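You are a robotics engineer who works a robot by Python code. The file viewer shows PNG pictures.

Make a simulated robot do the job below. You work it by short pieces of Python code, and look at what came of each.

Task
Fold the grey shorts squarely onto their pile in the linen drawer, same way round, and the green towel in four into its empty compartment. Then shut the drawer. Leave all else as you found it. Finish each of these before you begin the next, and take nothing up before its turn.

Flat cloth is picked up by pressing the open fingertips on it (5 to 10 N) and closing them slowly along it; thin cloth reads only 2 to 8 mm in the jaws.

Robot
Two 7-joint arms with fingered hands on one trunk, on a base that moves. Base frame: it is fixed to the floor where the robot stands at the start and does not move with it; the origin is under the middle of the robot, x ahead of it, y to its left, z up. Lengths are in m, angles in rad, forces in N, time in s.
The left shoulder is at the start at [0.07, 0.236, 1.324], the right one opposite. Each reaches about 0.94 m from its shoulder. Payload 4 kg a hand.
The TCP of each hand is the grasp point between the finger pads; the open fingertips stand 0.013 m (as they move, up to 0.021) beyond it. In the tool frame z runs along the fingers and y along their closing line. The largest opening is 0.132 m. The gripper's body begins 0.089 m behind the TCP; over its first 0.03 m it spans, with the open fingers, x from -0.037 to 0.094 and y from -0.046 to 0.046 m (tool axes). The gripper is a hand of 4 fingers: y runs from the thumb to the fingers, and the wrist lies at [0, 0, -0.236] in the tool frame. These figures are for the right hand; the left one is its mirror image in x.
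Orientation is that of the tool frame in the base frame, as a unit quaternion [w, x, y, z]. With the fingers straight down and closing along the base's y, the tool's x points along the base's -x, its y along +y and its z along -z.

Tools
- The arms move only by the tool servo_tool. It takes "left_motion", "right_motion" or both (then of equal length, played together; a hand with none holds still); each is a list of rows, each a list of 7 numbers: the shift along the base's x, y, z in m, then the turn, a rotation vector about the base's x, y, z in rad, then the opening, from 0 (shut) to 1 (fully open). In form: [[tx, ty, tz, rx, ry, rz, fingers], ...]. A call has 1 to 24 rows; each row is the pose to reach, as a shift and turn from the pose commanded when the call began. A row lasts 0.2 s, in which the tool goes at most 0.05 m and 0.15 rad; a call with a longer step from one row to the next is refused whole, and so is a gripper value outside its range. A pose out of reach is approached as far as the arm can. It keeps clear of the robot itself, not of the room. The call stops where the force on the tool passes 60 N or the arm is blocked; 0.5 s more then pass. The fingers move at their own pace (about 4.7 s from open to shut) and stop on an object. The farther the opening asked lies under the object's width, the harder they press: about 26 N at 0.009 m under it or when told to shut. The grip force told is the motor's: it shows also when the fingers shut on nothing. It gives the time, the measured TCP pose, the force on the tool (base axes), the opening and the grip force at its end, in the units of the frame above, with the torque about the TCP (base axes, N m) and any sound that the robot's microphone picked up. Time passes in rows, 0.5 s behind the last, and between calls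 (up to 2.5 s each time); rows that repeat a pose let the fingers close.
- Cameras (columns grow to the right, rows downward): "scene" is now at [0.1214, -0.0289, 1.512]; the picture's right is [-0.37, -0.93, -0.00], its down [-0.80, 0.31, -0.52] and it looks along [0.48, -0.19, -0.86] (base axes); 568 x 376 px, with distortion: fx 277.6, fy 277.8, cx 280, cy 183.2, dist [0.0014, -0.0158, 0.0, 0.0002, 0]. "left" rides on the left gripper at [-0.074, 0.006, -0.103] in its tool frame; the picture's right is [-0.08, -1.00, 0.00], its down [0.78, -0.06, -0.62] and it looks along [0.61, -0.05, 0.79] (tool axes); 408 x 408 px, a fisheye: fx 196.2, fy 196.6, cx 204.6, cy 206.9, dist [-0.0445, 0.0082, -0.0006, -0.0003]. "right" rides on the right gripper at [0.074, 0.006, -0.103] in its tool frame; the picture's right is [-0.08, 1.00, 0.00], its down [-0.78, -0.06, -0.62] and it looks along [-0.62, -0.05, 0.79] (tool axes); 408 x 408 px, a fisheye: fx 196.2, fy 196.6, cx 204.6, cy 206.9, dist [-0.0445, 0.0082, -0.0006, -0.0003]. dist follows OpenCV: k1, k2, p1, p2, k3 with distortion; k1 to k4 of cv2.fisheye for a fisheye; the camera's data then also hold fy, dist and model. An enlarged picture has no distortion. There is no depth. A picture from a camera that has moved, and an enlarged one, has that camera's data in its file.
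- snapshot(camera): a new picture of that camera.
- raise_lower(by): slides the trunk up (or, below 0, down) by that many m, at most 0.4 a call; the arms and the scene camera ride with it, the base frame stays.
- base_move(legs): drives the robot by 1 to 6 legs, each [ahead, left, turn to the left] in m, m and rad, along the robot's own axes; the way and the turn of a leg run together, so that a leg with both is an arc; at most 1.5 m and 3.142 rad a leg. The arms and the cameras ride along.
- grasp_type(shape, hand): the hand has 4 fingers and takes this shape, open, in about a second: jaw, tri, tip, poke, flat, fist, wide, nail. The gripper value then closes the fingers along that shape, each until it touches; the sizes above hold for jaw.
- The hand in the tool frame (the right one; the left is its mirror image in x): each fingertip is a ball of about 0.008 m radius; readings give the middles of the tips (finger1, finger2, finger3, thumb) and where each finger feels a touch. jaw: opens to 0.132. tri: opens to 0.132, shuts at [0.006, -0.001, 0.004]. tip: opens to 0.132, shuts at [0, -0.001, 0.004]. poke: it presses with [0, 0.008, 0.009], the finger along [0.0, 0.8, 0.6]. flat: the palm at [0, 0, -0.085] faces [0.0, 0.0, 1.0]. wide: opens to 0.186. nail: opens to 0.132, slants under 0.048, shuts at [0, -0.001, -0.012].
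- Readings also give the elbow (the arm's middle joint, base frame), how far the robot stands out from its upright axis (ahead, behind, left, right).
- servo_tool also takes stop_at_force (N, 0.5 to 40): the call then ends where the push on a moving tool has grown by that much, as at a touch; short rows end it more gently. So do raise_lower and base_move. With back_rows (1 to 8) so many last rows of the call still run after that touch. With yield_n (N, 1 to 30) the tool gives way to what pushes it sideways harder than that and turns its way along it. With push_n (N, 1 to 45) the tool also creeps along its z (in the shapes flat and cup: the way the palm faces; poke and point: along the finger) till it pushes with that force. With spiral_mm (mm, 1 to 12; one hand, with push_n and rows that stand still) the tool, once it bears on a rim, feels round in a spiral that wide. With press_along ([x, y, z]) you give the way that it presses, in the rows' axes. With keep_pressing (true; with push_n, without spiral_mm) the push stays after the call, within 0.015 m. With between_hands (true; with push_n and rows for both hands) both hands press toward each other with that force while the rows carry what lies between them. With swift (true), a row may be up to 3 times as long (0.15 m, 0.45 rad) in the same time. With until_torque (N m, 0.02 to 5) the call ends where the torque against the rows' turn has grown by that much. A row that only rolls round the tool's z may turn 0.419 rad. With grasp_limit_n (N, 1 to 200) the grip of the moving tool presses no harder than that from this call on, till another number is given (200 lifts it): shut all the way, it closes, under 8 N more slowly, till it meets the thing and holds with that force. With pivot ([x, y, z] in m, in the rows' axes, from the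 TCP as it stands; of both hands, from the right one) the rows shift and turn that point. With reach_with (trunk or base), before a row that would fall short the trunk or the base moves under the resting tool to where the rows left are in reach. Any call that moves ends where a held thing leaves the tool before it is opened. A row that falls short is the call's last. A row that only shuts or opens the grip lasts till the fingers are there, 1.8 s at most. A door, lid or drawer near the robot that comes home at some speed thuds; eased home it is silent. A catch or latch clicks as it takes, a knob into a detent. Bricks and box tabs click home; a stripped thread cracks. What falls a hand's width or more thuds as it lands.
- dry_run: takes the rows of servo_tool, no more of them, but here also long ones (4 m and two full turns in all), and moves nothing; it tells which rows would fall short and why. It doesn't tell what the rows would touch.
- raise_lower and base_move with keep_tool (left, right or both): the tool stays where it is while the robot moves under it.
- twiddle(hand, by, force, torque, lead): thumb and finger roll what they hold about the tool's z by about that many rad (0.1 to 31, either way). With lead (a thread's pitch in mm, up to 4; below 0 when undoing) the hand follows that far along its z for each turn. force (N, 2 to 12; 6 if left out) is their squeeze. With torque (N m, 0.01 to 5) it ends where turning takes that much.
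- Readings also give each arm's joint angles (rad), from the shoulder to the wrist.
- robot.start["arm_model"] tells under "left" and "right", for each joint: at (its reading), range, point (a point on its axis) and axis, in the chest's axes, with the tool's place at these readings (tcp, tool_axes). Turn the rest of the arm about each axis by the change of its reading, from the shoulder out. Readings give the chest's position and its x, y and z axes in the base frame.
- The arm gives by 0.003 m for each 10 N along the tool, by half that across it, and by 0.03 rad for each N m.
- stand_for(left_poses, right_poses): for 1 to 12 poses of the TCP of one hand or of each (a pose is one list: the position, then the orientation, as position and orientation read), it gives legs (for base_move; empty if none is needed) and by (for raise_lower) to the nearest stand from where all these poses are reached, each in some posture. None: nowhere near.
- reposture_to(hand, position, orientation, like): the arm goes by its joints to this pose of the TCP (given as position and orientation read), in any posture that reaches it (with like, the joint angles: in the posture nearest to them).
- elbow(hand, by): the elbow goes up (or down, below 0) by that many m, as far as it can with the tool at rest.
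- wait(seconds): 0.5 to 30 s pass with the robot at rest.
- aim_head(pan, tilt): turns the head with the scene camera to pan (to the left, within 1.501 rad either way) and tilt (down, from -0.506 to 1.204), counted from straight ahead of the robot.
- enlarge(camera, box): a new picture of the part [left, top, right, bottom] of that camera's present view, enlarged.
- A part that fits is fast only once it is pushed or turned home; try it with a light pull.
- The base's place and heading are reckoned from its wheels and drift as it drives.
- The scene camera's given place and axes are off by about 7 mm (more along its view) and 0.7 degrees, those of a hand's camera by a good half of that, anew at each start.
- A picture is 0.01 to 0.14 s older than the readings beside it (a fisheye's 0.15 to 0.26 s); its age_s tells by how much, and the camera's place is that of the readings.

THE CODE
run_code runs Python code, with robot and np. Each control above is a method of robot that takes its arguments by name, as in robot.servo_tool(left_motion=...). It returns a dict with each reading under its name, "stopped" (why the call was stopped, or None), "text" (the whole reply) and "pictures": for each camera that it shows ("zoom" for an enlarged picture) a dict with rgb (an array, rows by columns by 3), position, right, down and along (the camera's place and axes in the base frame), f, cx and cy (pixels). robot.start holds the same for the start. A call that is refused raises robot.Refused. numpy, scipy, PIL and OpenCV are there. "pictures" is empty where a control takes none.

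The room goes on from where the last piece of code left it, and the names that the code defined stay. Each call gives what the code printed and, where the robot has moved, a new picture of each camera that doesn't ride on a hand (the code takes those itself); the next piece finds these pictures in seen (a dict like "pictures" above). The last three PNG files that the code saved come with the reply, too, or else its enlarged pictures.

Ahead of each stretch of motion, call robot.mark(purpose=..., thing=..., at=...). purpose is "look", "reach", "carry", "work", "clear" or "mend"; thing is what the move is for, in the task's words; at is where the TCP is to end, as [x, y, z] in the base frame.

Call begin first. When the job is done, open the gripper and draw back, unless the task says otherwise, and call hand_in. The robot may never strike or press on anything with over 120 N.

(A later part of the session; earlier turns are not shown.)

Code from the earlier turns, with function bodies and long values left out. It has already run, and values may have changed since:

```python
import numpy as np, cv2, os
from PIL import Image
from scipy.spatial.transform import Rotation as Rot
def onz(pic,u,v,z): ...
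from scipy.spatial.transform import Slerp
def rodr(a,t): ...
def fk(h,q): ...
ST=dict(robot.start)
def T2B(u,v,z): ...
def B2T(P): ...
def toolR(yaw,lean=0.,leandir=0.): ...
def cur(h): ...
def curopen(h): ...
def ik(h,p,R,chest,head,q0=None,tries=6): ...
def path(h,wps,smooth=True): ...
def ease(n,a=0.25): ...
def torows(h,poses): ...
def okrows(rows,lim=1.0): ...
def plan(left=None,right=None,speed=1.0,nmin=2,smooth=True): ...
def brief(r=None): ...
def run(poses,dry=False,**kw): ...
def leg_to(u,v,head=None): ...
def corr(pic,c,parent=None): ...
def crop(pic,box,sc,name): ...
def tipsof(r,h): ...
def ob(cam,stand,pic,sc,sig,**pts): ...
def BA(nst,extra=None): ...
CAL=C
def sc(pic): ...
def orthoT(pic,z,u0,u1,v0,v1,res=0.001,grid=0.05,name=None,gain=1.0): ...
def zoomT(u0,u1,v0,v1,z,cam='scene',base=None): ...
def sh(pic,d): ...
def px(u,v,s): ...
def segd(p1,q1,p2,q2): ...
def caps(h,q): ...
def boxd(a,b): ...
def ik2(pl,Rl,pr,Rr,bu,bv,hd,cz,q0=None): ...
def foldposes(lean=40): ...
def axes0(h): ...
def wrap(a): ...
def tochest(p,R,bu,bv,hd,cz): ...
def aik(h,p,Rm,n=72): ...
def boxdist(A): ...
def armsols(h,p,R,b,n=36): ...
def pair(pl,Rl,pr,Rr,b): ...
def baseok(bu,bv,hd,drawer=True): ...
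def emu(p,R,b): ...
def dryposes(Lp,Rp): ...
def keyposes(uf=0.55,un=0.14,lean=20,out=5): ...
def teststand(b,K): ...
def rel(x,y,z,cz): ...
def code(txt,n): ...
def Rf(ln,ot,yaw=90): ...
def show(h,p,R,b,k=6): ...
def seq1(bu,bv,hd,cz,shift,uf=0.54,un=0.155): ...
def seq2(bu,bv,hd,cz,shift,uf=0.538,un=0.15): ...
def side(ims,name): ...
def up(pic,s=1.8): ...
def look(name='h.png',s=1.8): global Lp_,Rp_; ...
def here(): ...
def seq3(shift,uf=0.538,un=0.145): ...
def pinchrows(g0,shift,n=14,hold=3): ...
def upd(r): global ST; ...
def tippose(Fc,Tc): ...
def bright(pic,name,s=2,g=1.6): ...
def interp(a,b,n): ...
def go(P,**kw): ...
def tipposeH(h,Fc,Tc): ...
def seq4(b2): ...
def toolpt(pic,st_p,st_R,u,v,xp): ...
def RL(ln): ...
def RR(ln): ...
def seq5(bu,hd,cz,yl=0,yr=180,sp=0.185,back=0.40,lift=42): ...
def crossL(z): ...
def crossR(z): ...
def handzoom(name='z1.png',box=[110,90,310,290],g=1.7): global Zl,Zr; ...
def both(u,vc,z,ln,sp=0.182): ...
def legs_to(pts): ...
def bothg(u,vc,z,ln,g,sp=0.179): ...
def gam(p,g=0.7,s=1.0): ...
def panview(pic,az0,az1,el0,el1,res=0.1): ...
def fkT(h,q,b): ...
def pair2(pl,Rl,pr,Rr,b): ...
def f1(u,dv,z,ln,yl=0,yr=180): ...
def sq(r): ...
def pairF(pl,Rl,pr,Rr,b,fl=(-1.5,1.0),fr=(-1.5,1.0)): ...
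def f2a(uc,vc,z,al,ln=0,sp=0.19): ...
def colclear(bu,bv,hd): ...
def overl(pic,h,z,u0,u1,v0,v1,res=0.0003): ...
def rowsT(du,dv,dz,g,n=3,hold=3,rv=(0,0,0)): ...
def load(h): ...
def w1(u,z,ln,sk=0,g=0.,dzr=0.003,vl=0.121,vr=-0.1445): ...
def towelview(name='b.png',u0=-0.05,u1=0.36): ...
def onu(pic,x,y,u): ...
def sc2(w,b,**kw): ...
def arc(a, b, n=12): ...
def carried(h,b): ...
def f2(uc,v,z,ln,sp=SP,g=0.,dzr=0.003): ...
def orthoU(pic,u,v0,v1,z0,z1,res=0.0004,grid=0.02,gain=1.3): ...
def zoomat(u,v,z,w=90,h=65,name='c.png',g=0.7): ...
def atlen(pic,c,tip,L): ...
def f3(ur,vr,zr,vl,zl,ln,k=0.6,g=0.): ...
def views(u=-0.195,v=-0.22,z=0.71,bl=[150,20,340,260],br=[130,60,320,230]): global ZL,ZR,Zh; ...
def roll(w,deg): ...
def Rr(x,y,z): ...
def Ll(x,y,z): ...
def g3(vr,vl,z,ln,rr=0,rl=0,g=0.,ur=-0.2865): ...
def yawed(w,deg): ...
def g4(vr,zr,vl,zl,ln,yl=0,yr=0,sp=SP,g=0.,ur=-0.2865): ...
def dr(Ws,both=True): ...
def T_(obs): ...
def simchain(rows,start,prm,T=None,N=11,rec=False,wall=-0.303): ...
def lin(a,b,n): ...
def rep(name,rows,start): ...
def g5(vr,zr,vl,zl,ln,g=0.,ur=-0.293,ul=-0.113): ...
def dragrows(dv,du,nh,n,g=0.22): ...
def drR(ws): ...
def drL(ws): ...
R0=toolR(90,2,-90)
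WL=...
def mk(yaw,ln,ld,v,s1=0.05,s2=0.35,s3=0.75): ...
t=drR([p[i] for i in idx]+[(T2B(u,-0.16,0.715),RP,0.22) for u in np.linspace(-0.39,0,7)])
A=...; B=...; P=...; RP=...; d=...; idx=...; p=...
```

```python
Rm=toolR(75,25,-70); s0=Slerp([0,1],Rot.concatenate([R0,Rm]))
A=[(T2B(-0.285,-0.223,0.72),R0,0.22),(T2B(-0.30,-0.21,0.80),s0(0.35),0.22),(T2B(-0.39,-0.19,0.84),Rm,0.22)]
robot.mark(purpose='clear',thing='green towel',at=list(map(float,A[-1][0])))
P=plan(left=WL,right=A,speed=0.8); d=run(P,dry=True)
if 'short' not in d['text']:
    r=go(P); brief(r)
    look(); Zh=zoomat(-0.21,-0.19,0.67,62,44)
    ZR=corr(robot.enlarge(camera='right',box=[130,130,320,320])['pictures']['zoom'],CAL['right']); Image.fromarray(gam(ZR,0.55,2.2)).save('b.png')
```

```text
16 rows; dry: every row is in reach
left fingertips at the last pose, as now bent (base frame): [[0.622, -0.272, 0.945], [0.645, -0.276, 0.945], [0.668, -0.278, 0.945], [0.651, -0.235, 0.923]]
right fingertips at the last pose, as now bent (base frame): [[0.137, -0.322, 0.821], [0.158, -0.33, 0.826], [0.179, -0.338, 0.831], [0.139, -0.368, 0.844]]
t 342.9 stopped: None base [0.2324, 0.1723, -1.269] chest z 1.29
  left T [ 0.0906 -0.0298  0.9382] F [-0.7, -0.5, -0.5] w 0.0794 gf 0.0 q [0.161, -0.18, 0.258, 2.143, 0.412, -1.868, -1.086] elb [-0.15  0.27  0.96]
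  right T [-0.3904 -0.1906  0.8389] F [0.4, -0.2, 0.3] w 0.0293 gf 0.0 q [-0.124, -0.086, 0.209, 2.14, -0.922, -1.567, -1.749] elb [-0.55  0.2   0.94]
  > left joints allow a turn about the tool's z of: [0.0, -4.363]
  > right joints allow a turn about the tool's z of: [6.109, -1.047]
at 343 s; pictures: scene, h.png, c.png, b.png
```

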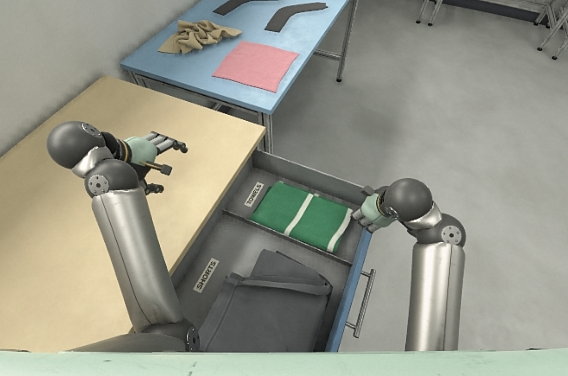

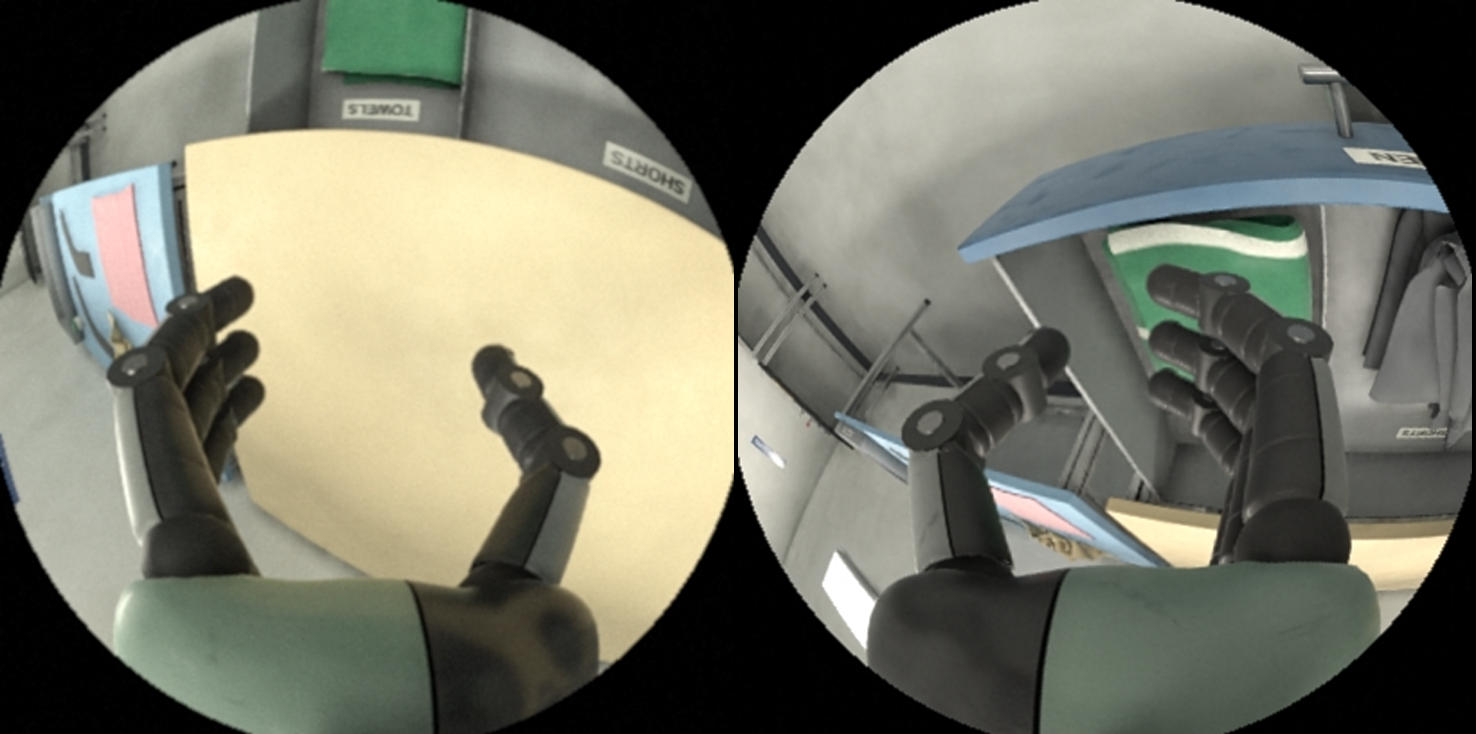

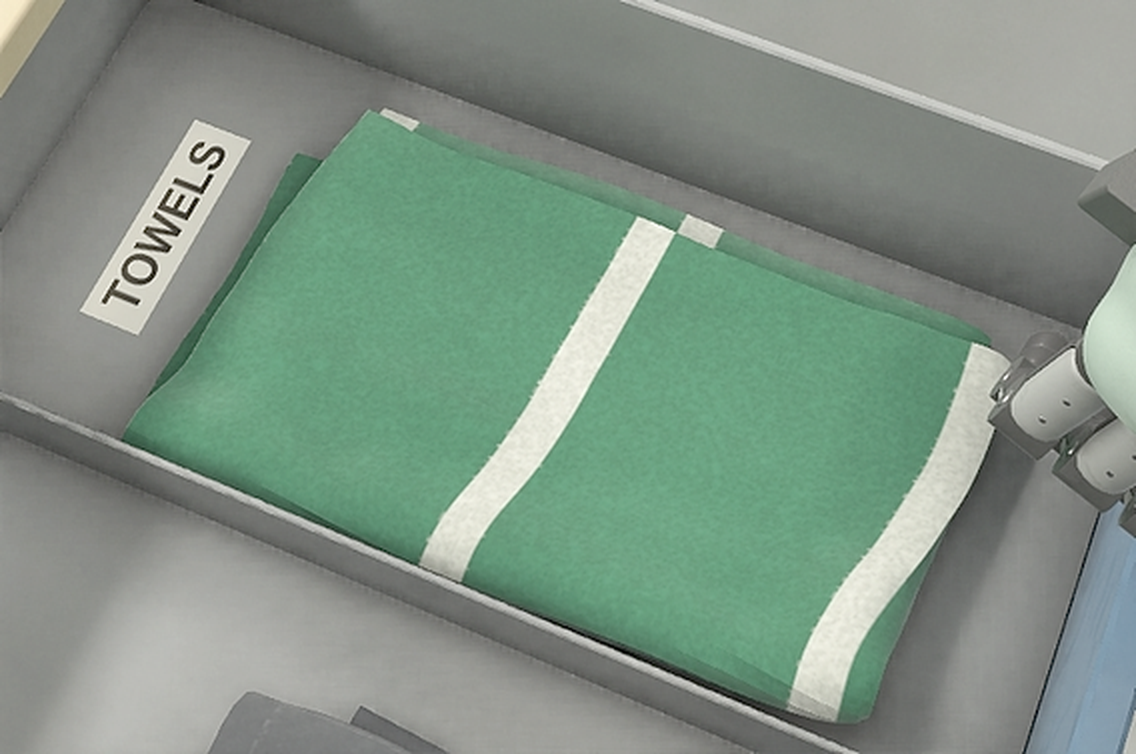

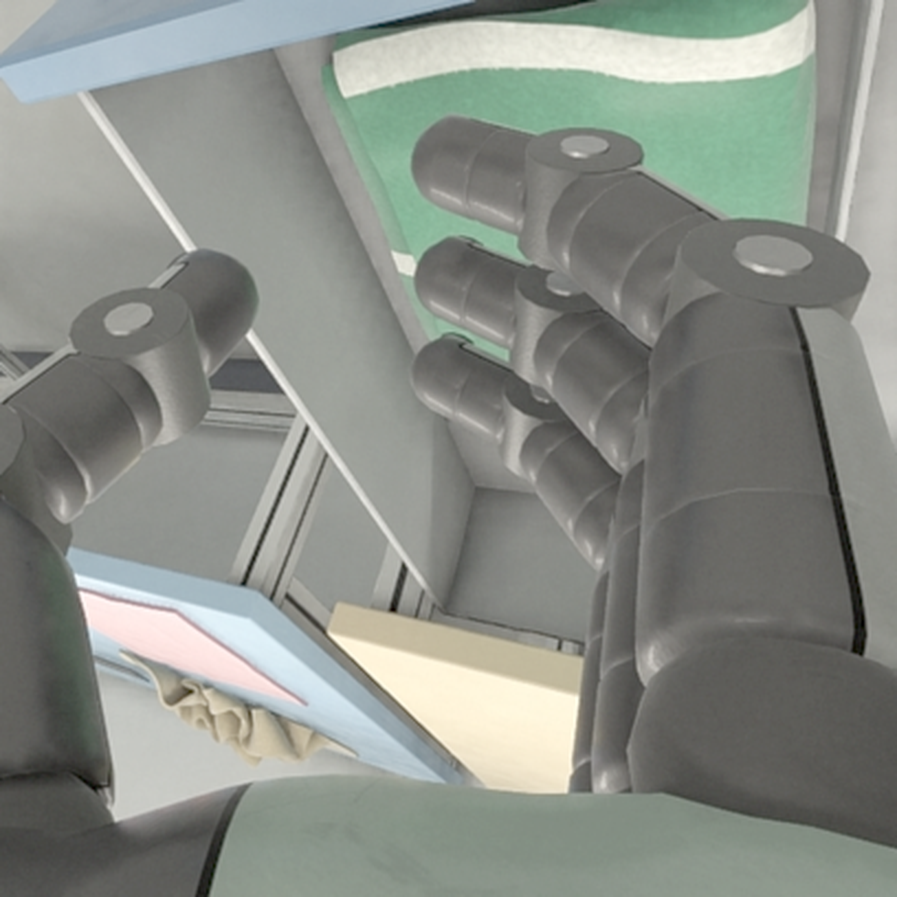

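```python
ZR=corr(robot.enlarge(camera='right',box=[195,70,325,200])['pictures']['zoom'],CAL['right'])
ZL=corr(robot.enlarge(camera='left',box=[168,0,268,100])['pictures']['zoom'],CAL['left'])
side([gam(ZL,0.55,2),gam(ZR,0.5,2)],'b.png')
ZR3=corr(robot.enlarge(camera='right',box=[198,95,268,165])['pictures']['zoom'],CAL['right']); Image.fromarray(gam(ZR3,0.45,2)).save('a.png')
Zs=zoomat(-0.24,0.03,0.68,125,85,name='c.png')
for nm,p,z in [('top far',(369,110),0.668),('inner far',(384,108),0.664),('bottom far',(293,154),0.657),('inner near',(985,335),0.664),('top near',(1005,355),0.675),('fold far',(124,438),0.668),('fold near',(865,720),0.672)]:
    print(nm,B2T(onz(Zh,*px(*p,2),z)).round(3))
```

```text
top far [-0.085 -0.271  0.668]
inner far [-0.089 -0.277  0.664]
bottom far [-0.063 -0.245  0.657]
inner near [-0.345 -0.277  0.664]
top near [-0.354 -0.265  0.675]
fold far [-0.065 -0.098  0.668]
fold near [-0.352 -0.108  0.672]
at 343 s; pictures: b.png, a.png, c.png
```

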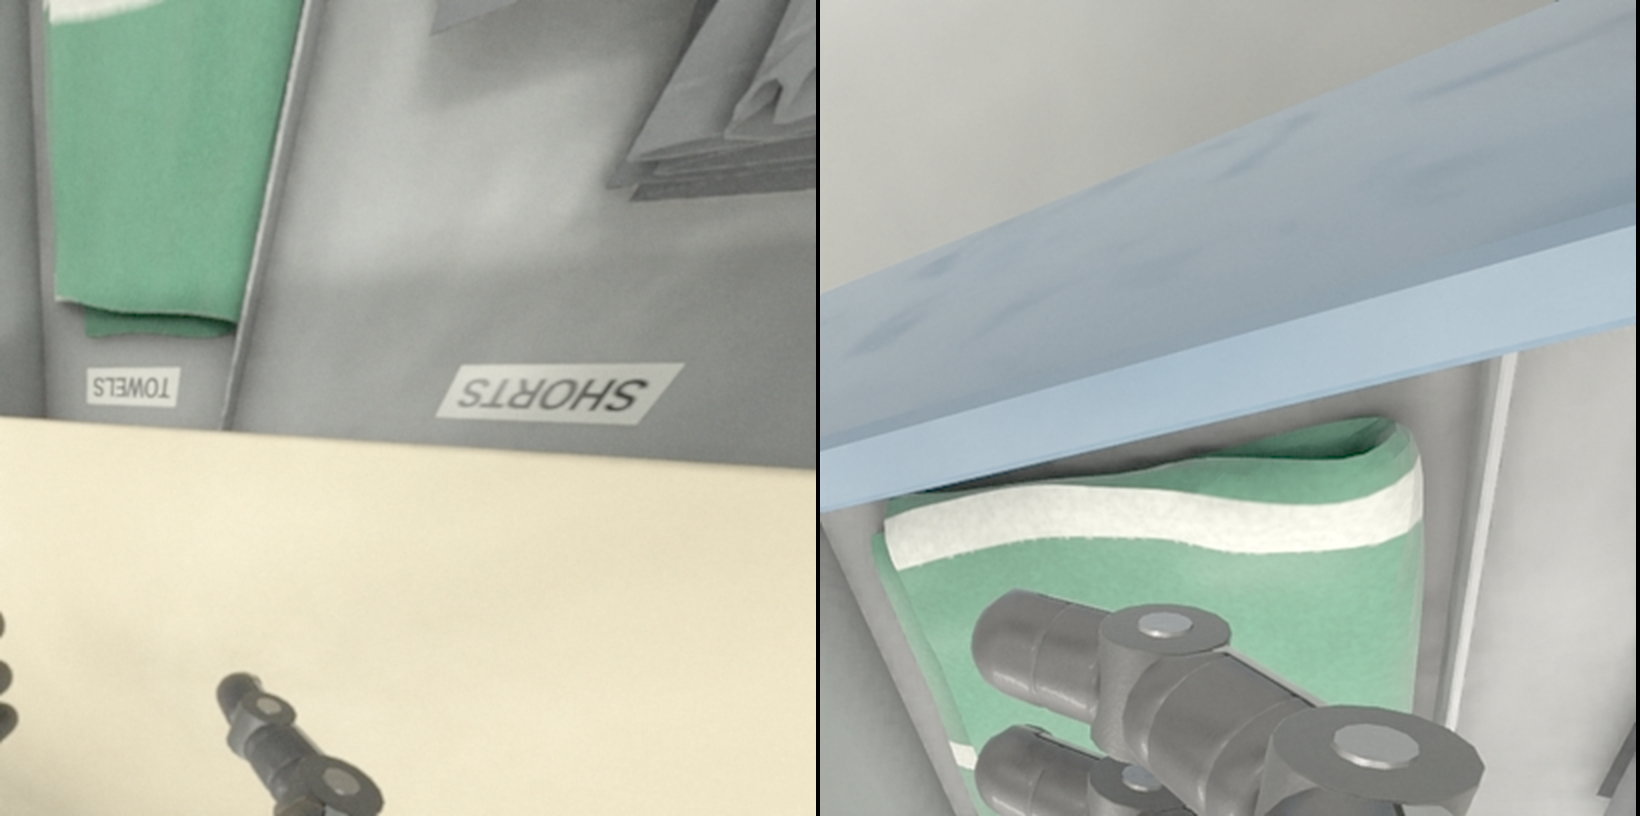

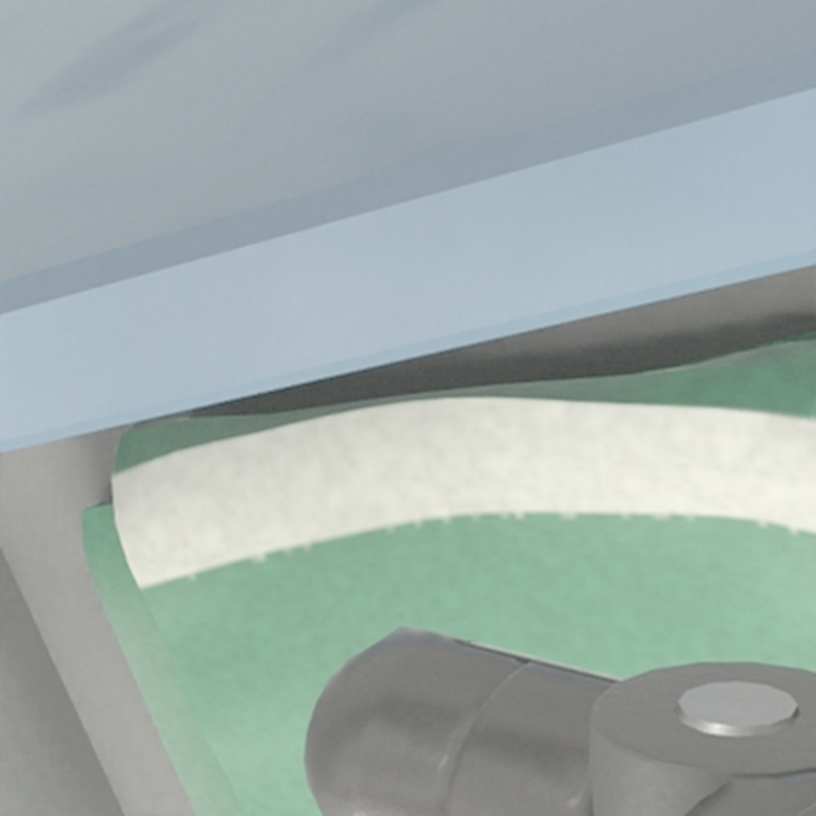

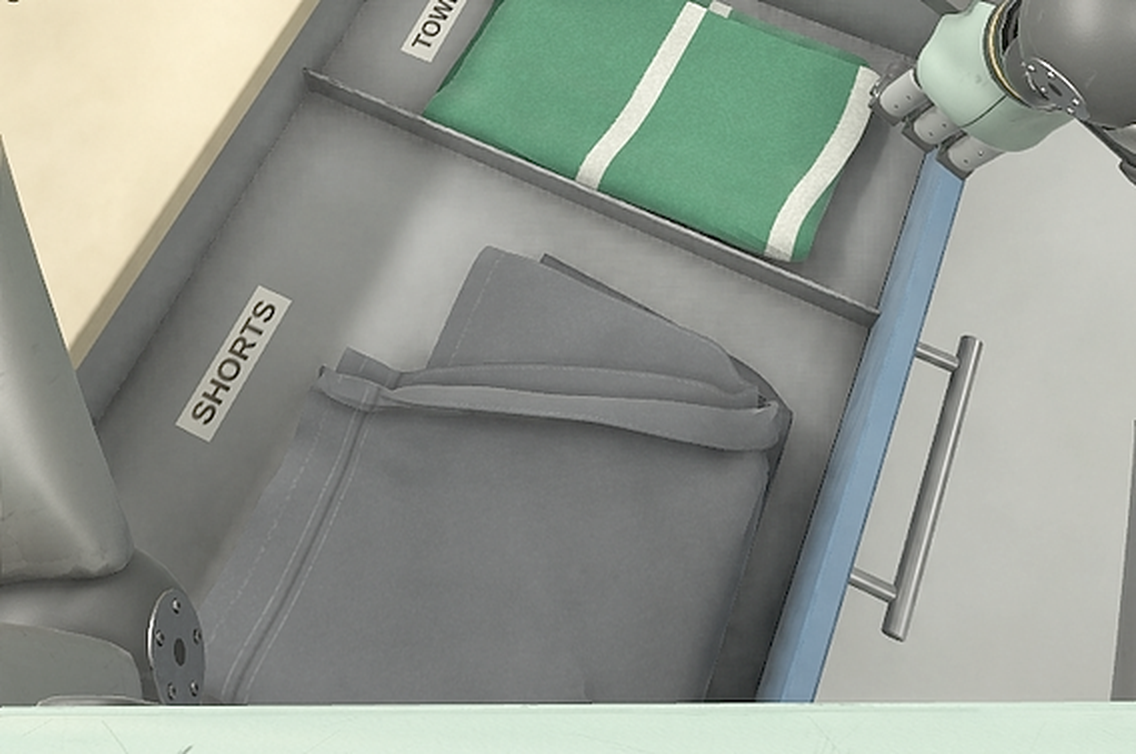

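```python
for yaw,ln,ld in [(45,62,-25),(30,62,-30),(20,62,-20),(0,64,-20),(0,64,0),(45,62,0),(60,62,-30)]:
    RP=toolR(yaw,ln,ld); s1=Slerp([0,1],Rot.concatenate([Rm,RP])); v=-0.195
    B=[(T2B(-0.465,v,0.815),s1(0.5),0.22),(T2B(-0.478,v,0.745),s1(0.92),0.22),(T2B(-0.462,v,0.718),RP,0.22)]
    p=plan(right=B,speed=0.8)['right']
    ws=p+[(T2B(u,v,0.718),RP,0.22) for u in np.linspace(-0.42,0,24-len(p))]
    print(yaw,ln,ld,len(p),drR(ws)[:150])
```

```text
45 62 -25 12 right hand would fall short: row 3, 4, 5, 6, 7, 8, 9, 10, 11, 12, 13, 14, 15, 16, 17, 18, 19, 20, 21, 22, 23, 24 (row 3: the arm would meet the robot'
30 62 -30 13 right hand would fall short: row 2, 3, 4, 5, 6, 7, 8, 9, 10, 11, 12, 13, 14, 15, 16, 17, 18, 19, 20, 24 (row 2: the arm would meet the robot's body; s
20 62 -20 15 right hand would fall short: row 3, 4, 5, 6, 7, 8, 9, 10, 11, 12, 13, 14, 15, 16, 17, 18, 19, 20, 21, 22, 23, 24 (row 3: the arm would meet the robot'
0 64 -20 18 right hand would fall short: row 4, 5, 6, 7, 8, 9, 10, 11, 12, 13, 14, 15, 16, 17, 18, 19, 20, 21, 22, 23, 24 (row 4: the arm would meet the robot's b
0 64 0 19 right hand would fall short: row 6, 7, 8, 9, 10, 11, 12, 13, 14, 15, 16, 17, 18, 19, 20, 21, 22, 23, 24 (row 6: the arm would meet the robot's body; s
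45 62 0 13 right hand would fall short: row 3, 4, 5, 6, 7, 8, 9, 10, 11, 12, 13, 14, 15, 16, 17, 18, 19, 20, 21, 22, 23, 24 (row 3: the arm would meet the robot'
60 62 -30 10 right hand would fall short: row 2, 3, 4, 5, 6, 7, 8, 9, 10, 11, 12, 13, 14, 15, 16, 24 (row 2: the arm would meet the robot's body; short by 0.016 m
at 343 s; pictures: scene
```

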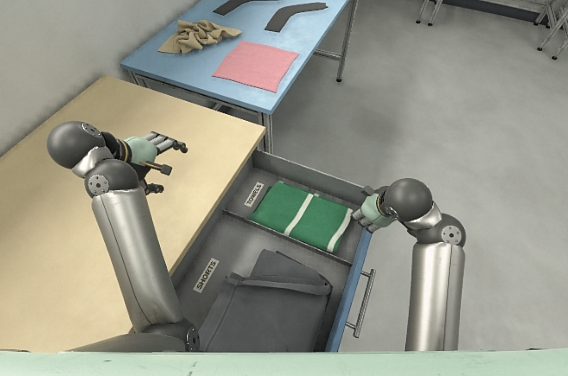

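```python
res=[]
for yaw,ln,ld in [(60,62,-35),(45,62,-30),(75,62,-30),(90,62,-20)]:
  for mid in [(75,38,-70),(85,30,-75),(70,45,-60),(90,25,-60)]:
    for v in (-0.2,-0.25):
        RP=toolR(yaw,ln,ld); Rm2=toolR(*mid); s1=Slerp([0,1],Rot.concatenate([Rm2,RP]))
        B=[(T2B(-0.47,v-0.01,0.815),Rm2,0.22),(T2B(-0.485,v,0.745),s1(0.5),0.22),(T2B(-0.465,v,0.718),RP,0.22)]
        p=plan(right=B,speed=0.8)['right']
        if len(p)>19: continue
        ws=p+[(T2B(u,v,0.718),RP,0.22) for u in np.linspace(-0.42,0,24-len(p))]
        t=drR(ws); print(yaw,ln,ld,mid,v,len(p),t[:60], t[t.find('(row'):][:60] if '(row' in t else '')
```

```text
60 62 -35 (75, 38, -70) -0.2 11 right hand would fall short: row 23 (row 23: the arm would m (row 23: the arm would meet the robot's body; short by 0.01 
60 62 -35 (75, 38, -70) -0.25 12 right hand would fall short: row 24 (row 24: the arm would m (row 24: the arm would meet the robot's body; short by 0.038
60 62 -35 (85, 30, -75) -0.2 13 right hand would fall short: row 24 (row 24: the arm would m (row 24: the arm would meet the robot's body; short by 0.039
60 62 -35 (85, 30, -75) -0.25 14 right hand would fall short: row 23 (row 23: the arm would m (row 23: the arm would meet the robot's body; short by 0.01 
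60 62 -35 (70, 45, -60) -0.2 10 right hand would fall short: row 23 (row 23: the arm would m (row 23: the arm would meet the robot's body; short by 0.02 
60 62 -35 (70, 45, -60) -0.25 10 right hand would fall short: row 22 (row 22: the arm would m (row 22: the arm would meet the robot's body; short by 0.011
60 62 -35 (90, 25, -60) -0.2 13 right hand would fall short: row 3, 4, 5, 6, 7, 8, 9, 10, 11 (row 3: the arm would meet the robot's body; short by 0.02 m
60 62 -35 (90, 25, -60) -0.25 14 right hand would fall short: row 3, 4, 5, 6, 7, 8, 9, 10, 11 (row 3: the arm would meet the robot's body; short by 0.011 
45 62 -30 (75, 38, -70) -0.2 14 right hand would fall short: row 24 (row 24: the arm would m (row 24: the arm would meet the robot's body; short by 0.035
45 62 -30 (75, 38, -70) -0.25 14 right hand would fall short: row 24 (row 24: the arm would m (row 24: the arm would meet the robot's body; short by 0.047
45 62 -30 (85, 30, -75) -0.2 15 right hand would fall short: row 24 (row 24: the arm would m (row 24: the arm would meet the robot's body; short by 0.026
45 62 -30 (85, 30, -75) -0.25 16 every row is in reach 
45 62 -30 (70, 45, -60) -0.2 13 right hand would fall short: row 24 (row 24: the arm would m (row 24: the arm would meet the robot's body; short by 0.042
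45 62 -30 (70, 45, -60) -0.25 13 every row is in reach 
45 62 -30 (90, 25, -60) -0.2 15 right hand would fall short: row 3, 4, 5, 6, 7, 8, 9, 10, 11 (row 3: the arm would meet the robot's body; short by 0.02 m
45 62 -30 (90, 25, -60) -0.25 16 right hand would fall short: row 4, 5, 6, 7, 8, 9, 10, 11, 1 (row 4: the arm would meet the robot's body; short by 0.028 
75 62 -30 (75, 38, -70) -0.2 10 right hand would fall short: row 24 (row 24: the arm would m (row 24: the arm would meet the robot's body; short by 0.022
75 62 -30 (75, 38, -70) -0.25 11 every row is in reach 
75 62 -30 (85, 30, -75) -0.2 12 right hand would fall short: row 24 (row 24: the arm would m (row 24: the arm would meet the robot's body; short by 0.038
75 62 -30 (85, 30, -75) -0.25 13 every row is in reach 
75 62 -30 (70, 45, -60) -0.2 10 right hand would fall short: row 24 (row 24: the arm would m (row 24: the arm would meet the robot's body; short by 0.03 
75 62 -30 (70, 45, -60) -0.25 10 every row is in reach 
75 62 -30 (90, 25, -60) -0.2 12 right hand would fall short: row 3, 4, 5, 6, 7, 8, 9, 10, 11 (row 3: the arm would meet the robot's body; short by 0.02 m
75 62 -30 (90, 25, -60) -0.25 12 right hand would fall short: row 3, 4, 5, 6, 7, 8, 9, 10, 11 (row 3: the arm would meet the robot's body; short by 0.012 
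90 62 -20 (75, 38, -70) -0.2 11 every row is in reach 
90 62 -20 (75, 38, -70) -0.25 12 every row is in reach 
90 62 -20 (85, 30, -75) -0.2 12 every row is in reach 
90 62 -20 (85, 30, -75) -0.25 13 every row is in reach 
90 62 -20 (70, 45, -60) -0.2 11 right hand would fall short: row 24 (row 24: the arm would m (row 24: the arm would meet the robot's body; short by 0.023
90 62 -20 (70, 45, -60) -0.25 11 every row is in reach 
90 62 -20 (90, 25, -60) -0.2 11 right hand would fall short: row 3, 4, 5, 6, 7, 8, 9, 10, 11 (row 3: the arm would meet the robot's body; short by 0.031 
90 62 -20 (90, 25, -60) -0.25 12 right hand would fall short: row 3, 4, 5, 6, 7, 8, 9, 10, 11 (row 3: the arm would meet the robot's body; short by 0.012
at 343 s; pictures: scene
```

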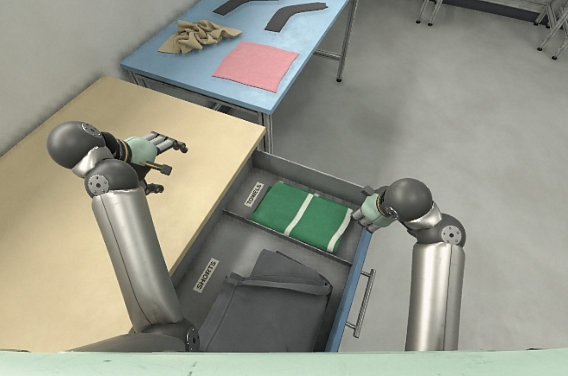

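```python
RP=toolR(90,62,-20); Rm2=toolR(75,38,-70); s1=Slerp([0,1],Rot.concatenate([Rm2,RP])); v=-0.205
B=[(T2B(-0.475,v-0.005,0.82),Rm2,0.22),(T2B(-0.492,v,0.75),s1(0.5),0.22),(T2B(-0.462,v,0.718),RP,0.22)]
pts=[(x,y,z,rr) for x in (-0.023,0,0.023) for y,z,rr in [(0.022,0.005,0.008),(0.04,-0.012,0.012),(0.058,-0.035,0.013),(0.04,-0.09,0.012)]]+[(0,-0.024,0.004,0.008),(0,-0.04,-0.012,0.012),(0,-0.058,-0.04,0.013),(0,-0.04,-0.09,0.012)]+[(x,y,z,0.0) for x in (-0.04,0.04) for y in (-0.046,0.046) for z in (-0.09,-0.14,-0.24)]+[(0.074,0.006,-0.103,0.022)]
pts=np.array(pts)
def boxd(Q,lo,hi): return np.linalg.norm(np.maximum(0,np.maximum(np.array(lo)-Q,Q-np.array(hi))),axis=1)
def handT(w): return np.array([B2T(w[0]+w[1].apply(q)) for q in pts[:,:3]])
P=plan(right=B,speed=0.8)
for w in P['right']:
    Q=handT(w); print(B2T(w[0]).round(3),'front %.3f handle %.3f'%((boxd(Q,(-0.423,-0.315,0.63),(-0.406,0.315,0.77))-pts[:,3]).min(),(boxd(Q,(-0.47,-0.095,0.694),(-0.42,0.095,0.708))-pts[:,3]).min()))
Q=handT((T2B(0,v,0.718),RP,0)); k=np.argsort(-(Q[:,0]+pts[:,3]))[:5]; print('foremost',[(tuple(pts[i,:3]),round(Q[i,0]+pts[i,3],3),round(Q[i,2],3)) for i in k])
ext=(Q[:,0]+pts[:,3]).max(); Q=handT((T2B(0.004-ext,v,0.718),RP,0)); print('ext',ext,'table edge clearance',(boxd(Q,(0,-0.38,0.77),(0.7,1.1,0.8))-pts[:,3]).min())
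```

```text
[-0.41  -0.195  0.837] front 0.041 handle 0.119
[-0.44  -0.203  0.833] front 0.042 handle 0.116
[-0.47  -0.209  0.824] front 0.042 handle 0.104
[-0.481 -0.21   0.809] front 0.036 handle 0.091
[-0.487 -0.208  0.786] front 0.029 handle 0.074
[-0.491 -0.206  0.761] front 0.032 handle 0.059
[-0.492 -0.205  0.745] front 0.034 handle 0.051
[-0.486 -0.205  0.733] front 0.031 handle 0.044
[-0.477 -0.205  0.724] front 0.023 handle 0.038
[-0.468 -0.205  0.72 ] front 0.016 handle 0.035
[-0.462 -0.205  0.718] front 0.011 handle 0.034
foremost [((np.float64(-0.023), np.float64(0.022), np.float64(0.005)), np.float64(0.028), np.float64(0.728)), ((np.float64(-0.023), np.float64(0.04), np.float64(-0.012)), np.float64(0.021), np.float64(0.731)), ((np.float64(0.0), np.float64(0.022), np.float64(0.005)), np.float64(0.016), np.float64(0.709)), ((np.float64(0.0), np.float64(0.04), np.float64(-0.012)), np.float64(0.009), np.float64(0.712)), ((np.float64(0.0), np.float64(-0.024), np.float64(0.004)), np.float64(0.007), np.float64(0.723))]
ext 0.02812491167178107 table edge clearance 0.030136620191401165
at 343 s; pictures: none, as the robot has not moved
```

```python
robot.mark(purpose='reach',thing='linen drawer',at=list(map(float,B[-1][0])))
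ws=P['right']+[(T2B(u,v,0.718),RP,0.22) for u in np.linspace(-0.43,-0.015,24-len(P['right']))]
t=drR(ws); print(t)
if 'short' not in t:
    r=go(P); brief(r)
    F0={h:(np.array(ST[h+'_wrist_force']),np.array(ST[h+'_ft_torque'])) for h in ('left','right')}
    look()
```

```text
every row is in reach
t 345.9 stopped: None base [0.2324, 0.1723, -1.269] chest z 1.2901
  left T [ 0.0903 -0.0298  0.9386] F [-0.4, -0.2, -0.5] w 0.0916 gf 0.1 q [0.161, -0.178, 0.258, 2.143, 0.412, -1.868, -1.084] elb [-0.15  0.28  0.96]
  right T [-0.4621 -0.2049  0.7184] F [0.4, -0.3, 0.0] w 0.0289 gf 0.1 q [-0.248, 0.449, 0.274, 1.367, -1.045, 0.105, -1.948] elb [-0.73  0.15  0.98]
  > right joints allow a turn about the tool's z of: [5.061, -1.745]
at 346 s; pictures: scene, h.png
```

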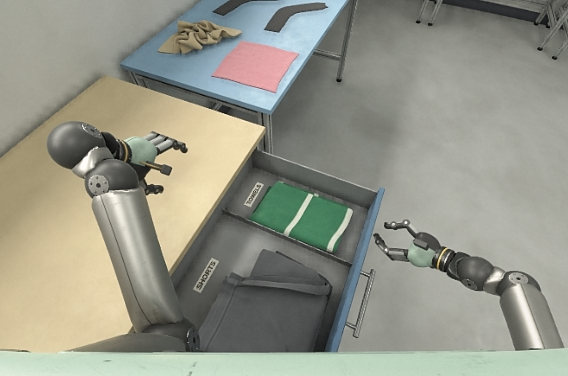

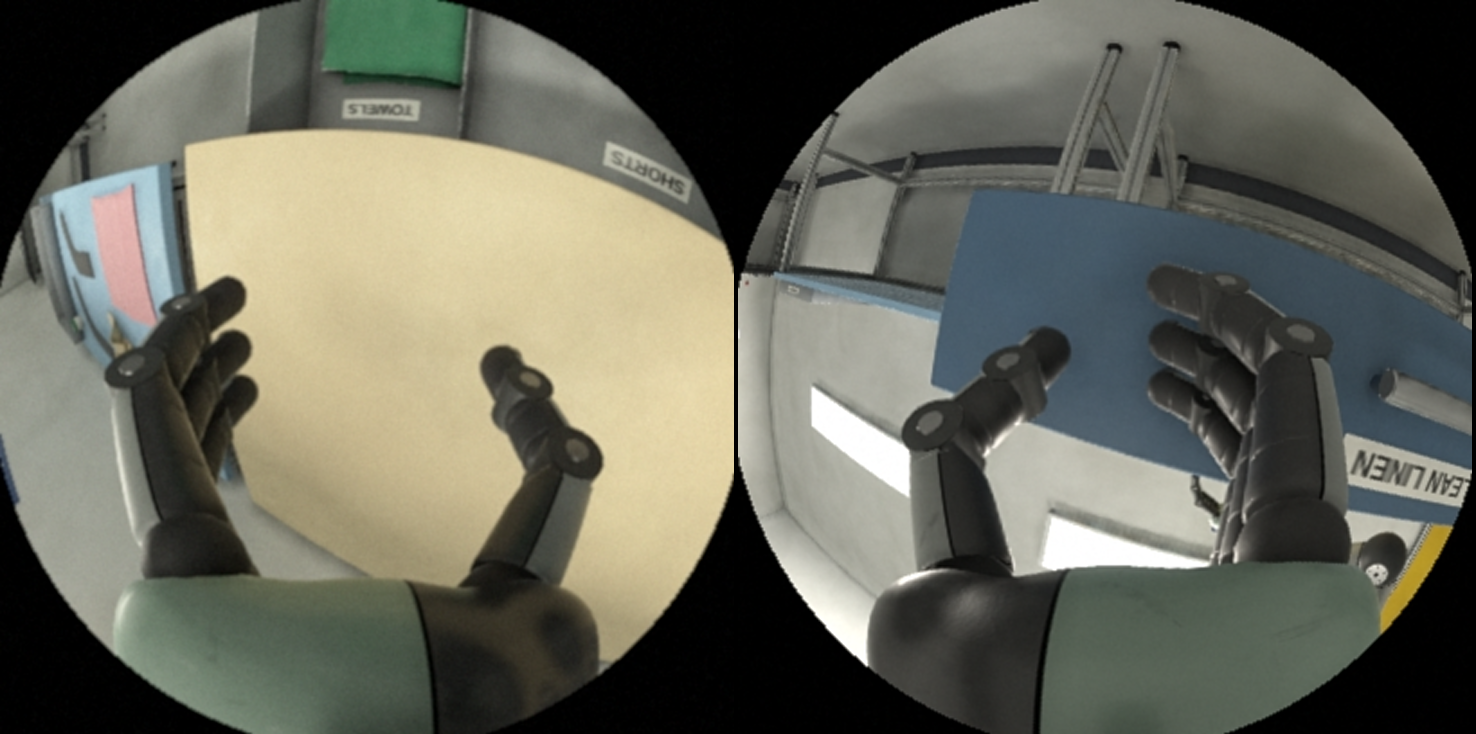

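```python
robot.mark(purpose='work',thing='linen drawer',at=list(map(float,T2B(-0.024,v,0.718))))
n=22; us=-0.462+0.40*(1-np.cos(np.pi*np.arange(1,n+1)/n))/2
P={'right':[(T2B(u,v,0.718),RP,0.22) for u in us]}
d=run(P,dry=True)
if 'short' not in d['text']:
    r=go(P); brief(r); print(load('right')); print([l for l in r['text'].split('\n') if 'sound' in l or 'touch' in l or 'feel' in l])
    look()
```

```text
22 rows; dry: every row is in reach
right fingertips at the last pose, as now bent (base frame): [[0.47, -0.39, 0.689], [0.483, -0.387, 0.708], [0.495, -0.386, 0.728], [0.468, -0.43, 0.723]]
t 350.6 stopped: None base [0.2325, 0.1723, -1.269] chest z 1.2903
  left T [ 0.0913 -0.0294  0.9382] F [-0.6, -0.1, -0.5] w 0.0916 gf 0.0 q [0.159, -0.178, 0.258, 2.145, 0.412, -1.868, -1.084] elb [-0.15  0.28  0.96]
  right T [-0.063  -0.205   0.7169] F [-3.2, 0.3, 0.3] w 0.0289 gf 0.1 q [0.19, -0.101, -0.164, 1.073, -0.508, -0.274, -2.15] elb [-0.49  0.11  0.96]
  > right_touch: [-, -, [-0.0275, 0.0215, 0.0149], -]
  > right joints allow a turn about the tool's z of: [0.175, -2.793]
Fz 0.3  Fu -3.6 Fv 0.1 centre du 0.0660 dv 0.0093
['right_touch: [-, -, [-0.0275, 0.0215, 0.0149], -]']
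at 351 s; pictures: scene, h.png
```

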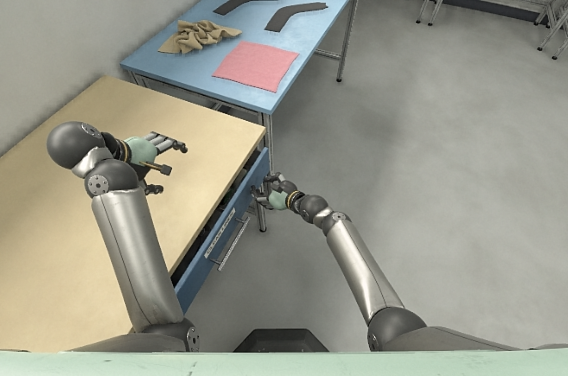

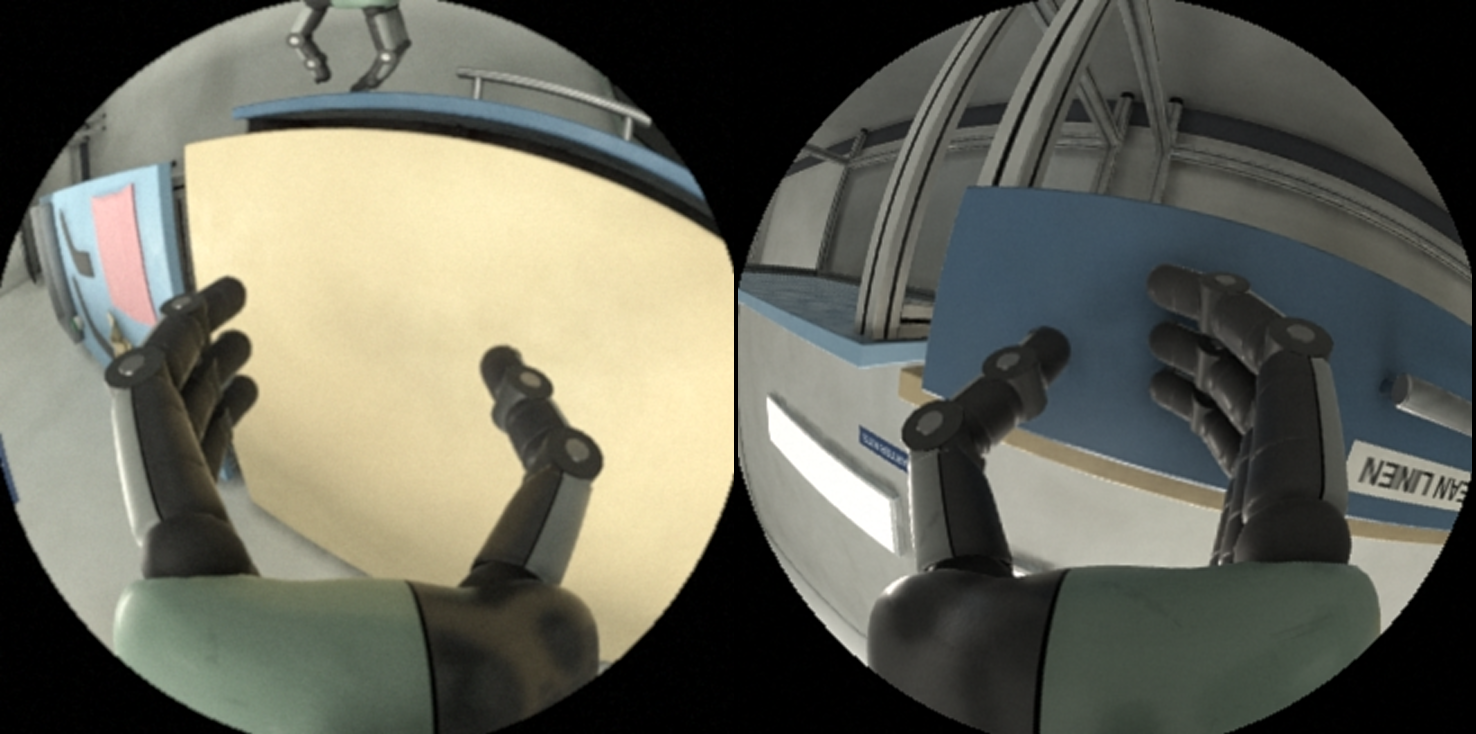

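```python
P={'right':[(T2B(u,v,0.718),RP,0.22) for u in np.linspace(-0.058,-0.008,14)]}
d=run(P,dry=True)
if 'short' not in d['text']:
    r=go(P,stop_at_force=6); brief(r); print(load('right')); print([l for l in r['text'].split('\n') if 'sound' in l or 'touch' in l or 'hear' in l])
    look(); Zh=zoomat(0.0,-0.1,0.73,80,55)
```

```text
14 rows; dry: every row is in reach
right fingertips at the last pose, as now bent (base frame): [[0.524, -0.397, 0.69], [0.537, -0.395, 0.709], [0.55, -0.393, 0.729], [0.522, -0.437, 0.724]]
STOPPED: stopped in row 12 (right hand): the force on the tool changed by as much as was asked; the commanded pose now lies on the row's line, as far along as the tool got
t 353.6 stopped: stopped in row 12 (right hand): the force on the tool changed by as much as was asked; the commanded pose now lies on the row's line, as far along as the tool got base [0.2325, 0.1723, -1.269] chest z 1.2904
  left T [ 0.0916 -0.0293  0.9381] F [-0.4, -0.2, -0.5] w 0.0916 gf 0.1 q [0.159, -0.178, 0.258, 2.147, 0.412, -1.868, -1.084] elb [-0.15  0.28  0.96]
  right T [-0.024  -0.204   0.7172] F [-2.4, 0.7, -0.5] w 0.0289 gf 0.1 q [0.274, -0.129, -0.255, 0.956, -0.424, -0.229, -2.122] elb [-0.46  0.09  0.97]
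  > right_touch: [-, -, [-0.0281, 0.0233, 0.0152], -]
  > right joints allow a turn about the tool's z of: [0.0, -2.967]
  > heard: thud
  > stopped in row 12 (right hand): the force on the tool changed by as much as was asked; the commanded pose now lies on the row's line, as far along as the tool got
Fz -0.5  Fu -2.9 Fv 0.6 centre du -0.0678 dv 0.0511
['right_touch: [-, -, [-0.0281, 0.0233, 0.0152], -]', 'heard: thud']
at 354 s; pictures: scene, h.png, c.png
```

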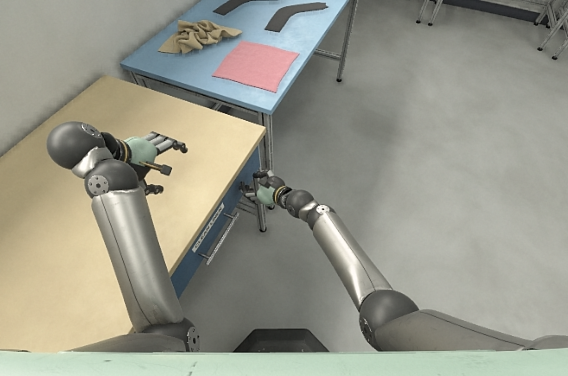

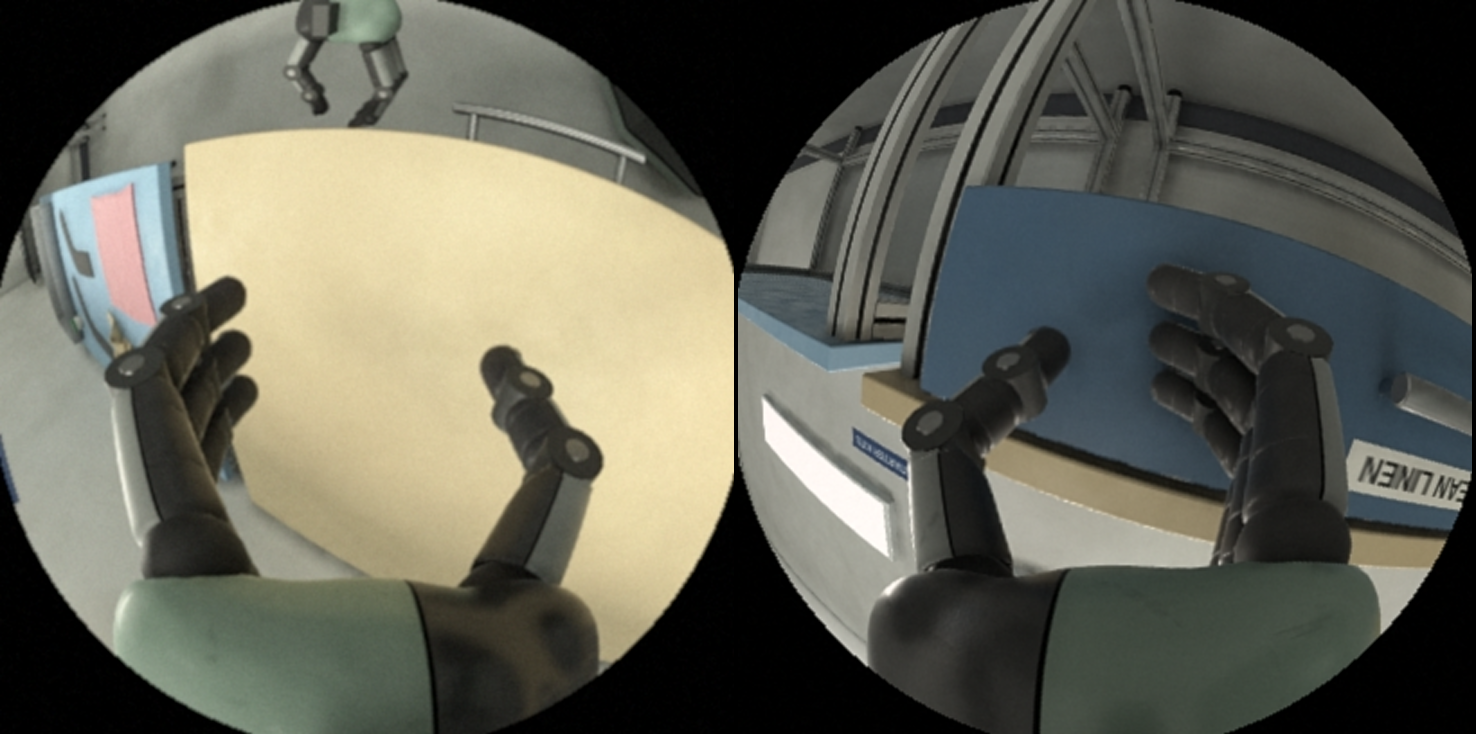

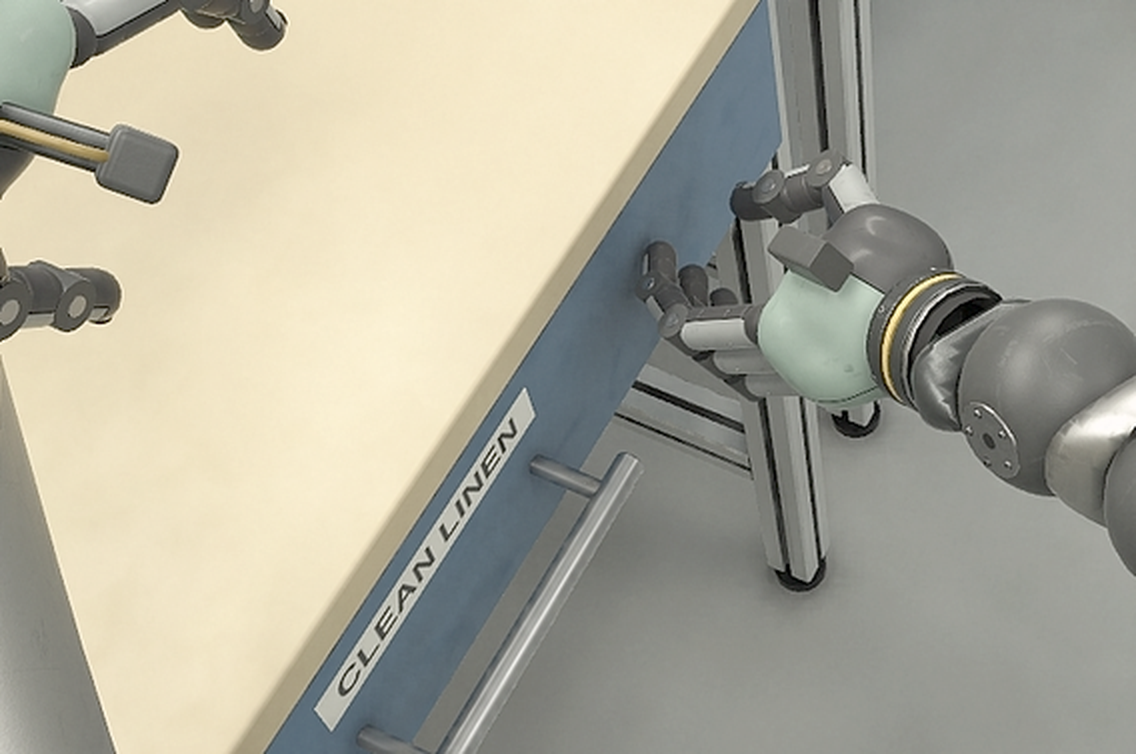

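```python
Wc=[(T2B(-0.07,-0.20,0.722),RP,0.45),(T2B(-0.20,-0.18,0.78),toolR(90,58,-30),0.85)]
robot.mark(purpose='clear',thing='linen drawer',at=list(map(float,Wc[-1][0])))
P=plan(right=Wc,speed=0.45); d=run(P,dry=True)
if 'short' not in d['text']:
    r=go(P); brief(r)
    look(); Zh=zoomat(0.0,-0.02,0.72,90,62)
    ZR=corr(robot.enlarge(camera='right',box=[70,20,350,300])['pictures']['zoom'],CAL['right']); Image.fromarray(gam(ZR,0.6,2.2)).save('b.png')
```

```text
11 rows; dry: every row is in reach
right fingertips at the last pose, as now bent (base frame): [[0.335, -0.349, 0.752], [0.35, -0.347, 0.769], [0.366, -0.344, 0.786], [0.334, -0.386, 0.789]]
t 356.2 stopped: None base [0.2325, 0.1723, -1.269] chest z 1.29
  left T [ 0.0911 -0.0297  0.9381] F [-0.4, -0.3, -0.3] w 0.0916 gf 0.0 q [0.161, -0.178, 0.258, 2.143, 0.412, -1.868, -1.084] elb [-0.15  0.28  0.96]
  right T [-0.1992 -0.1808  0.7816] F [0.4, -0.3, 0.1] w 0.0779 gf 0.1 q [-0.171, 0.094, -0.152, 1.745, -0.48, -0.515, -2.026] elb [-0.6   0.19  0.94]
  > right joints allow a turn about the tool's z of: [0.873, -2.269]
at 357 s; pictures: scene, h.png, c.png, b.png
```

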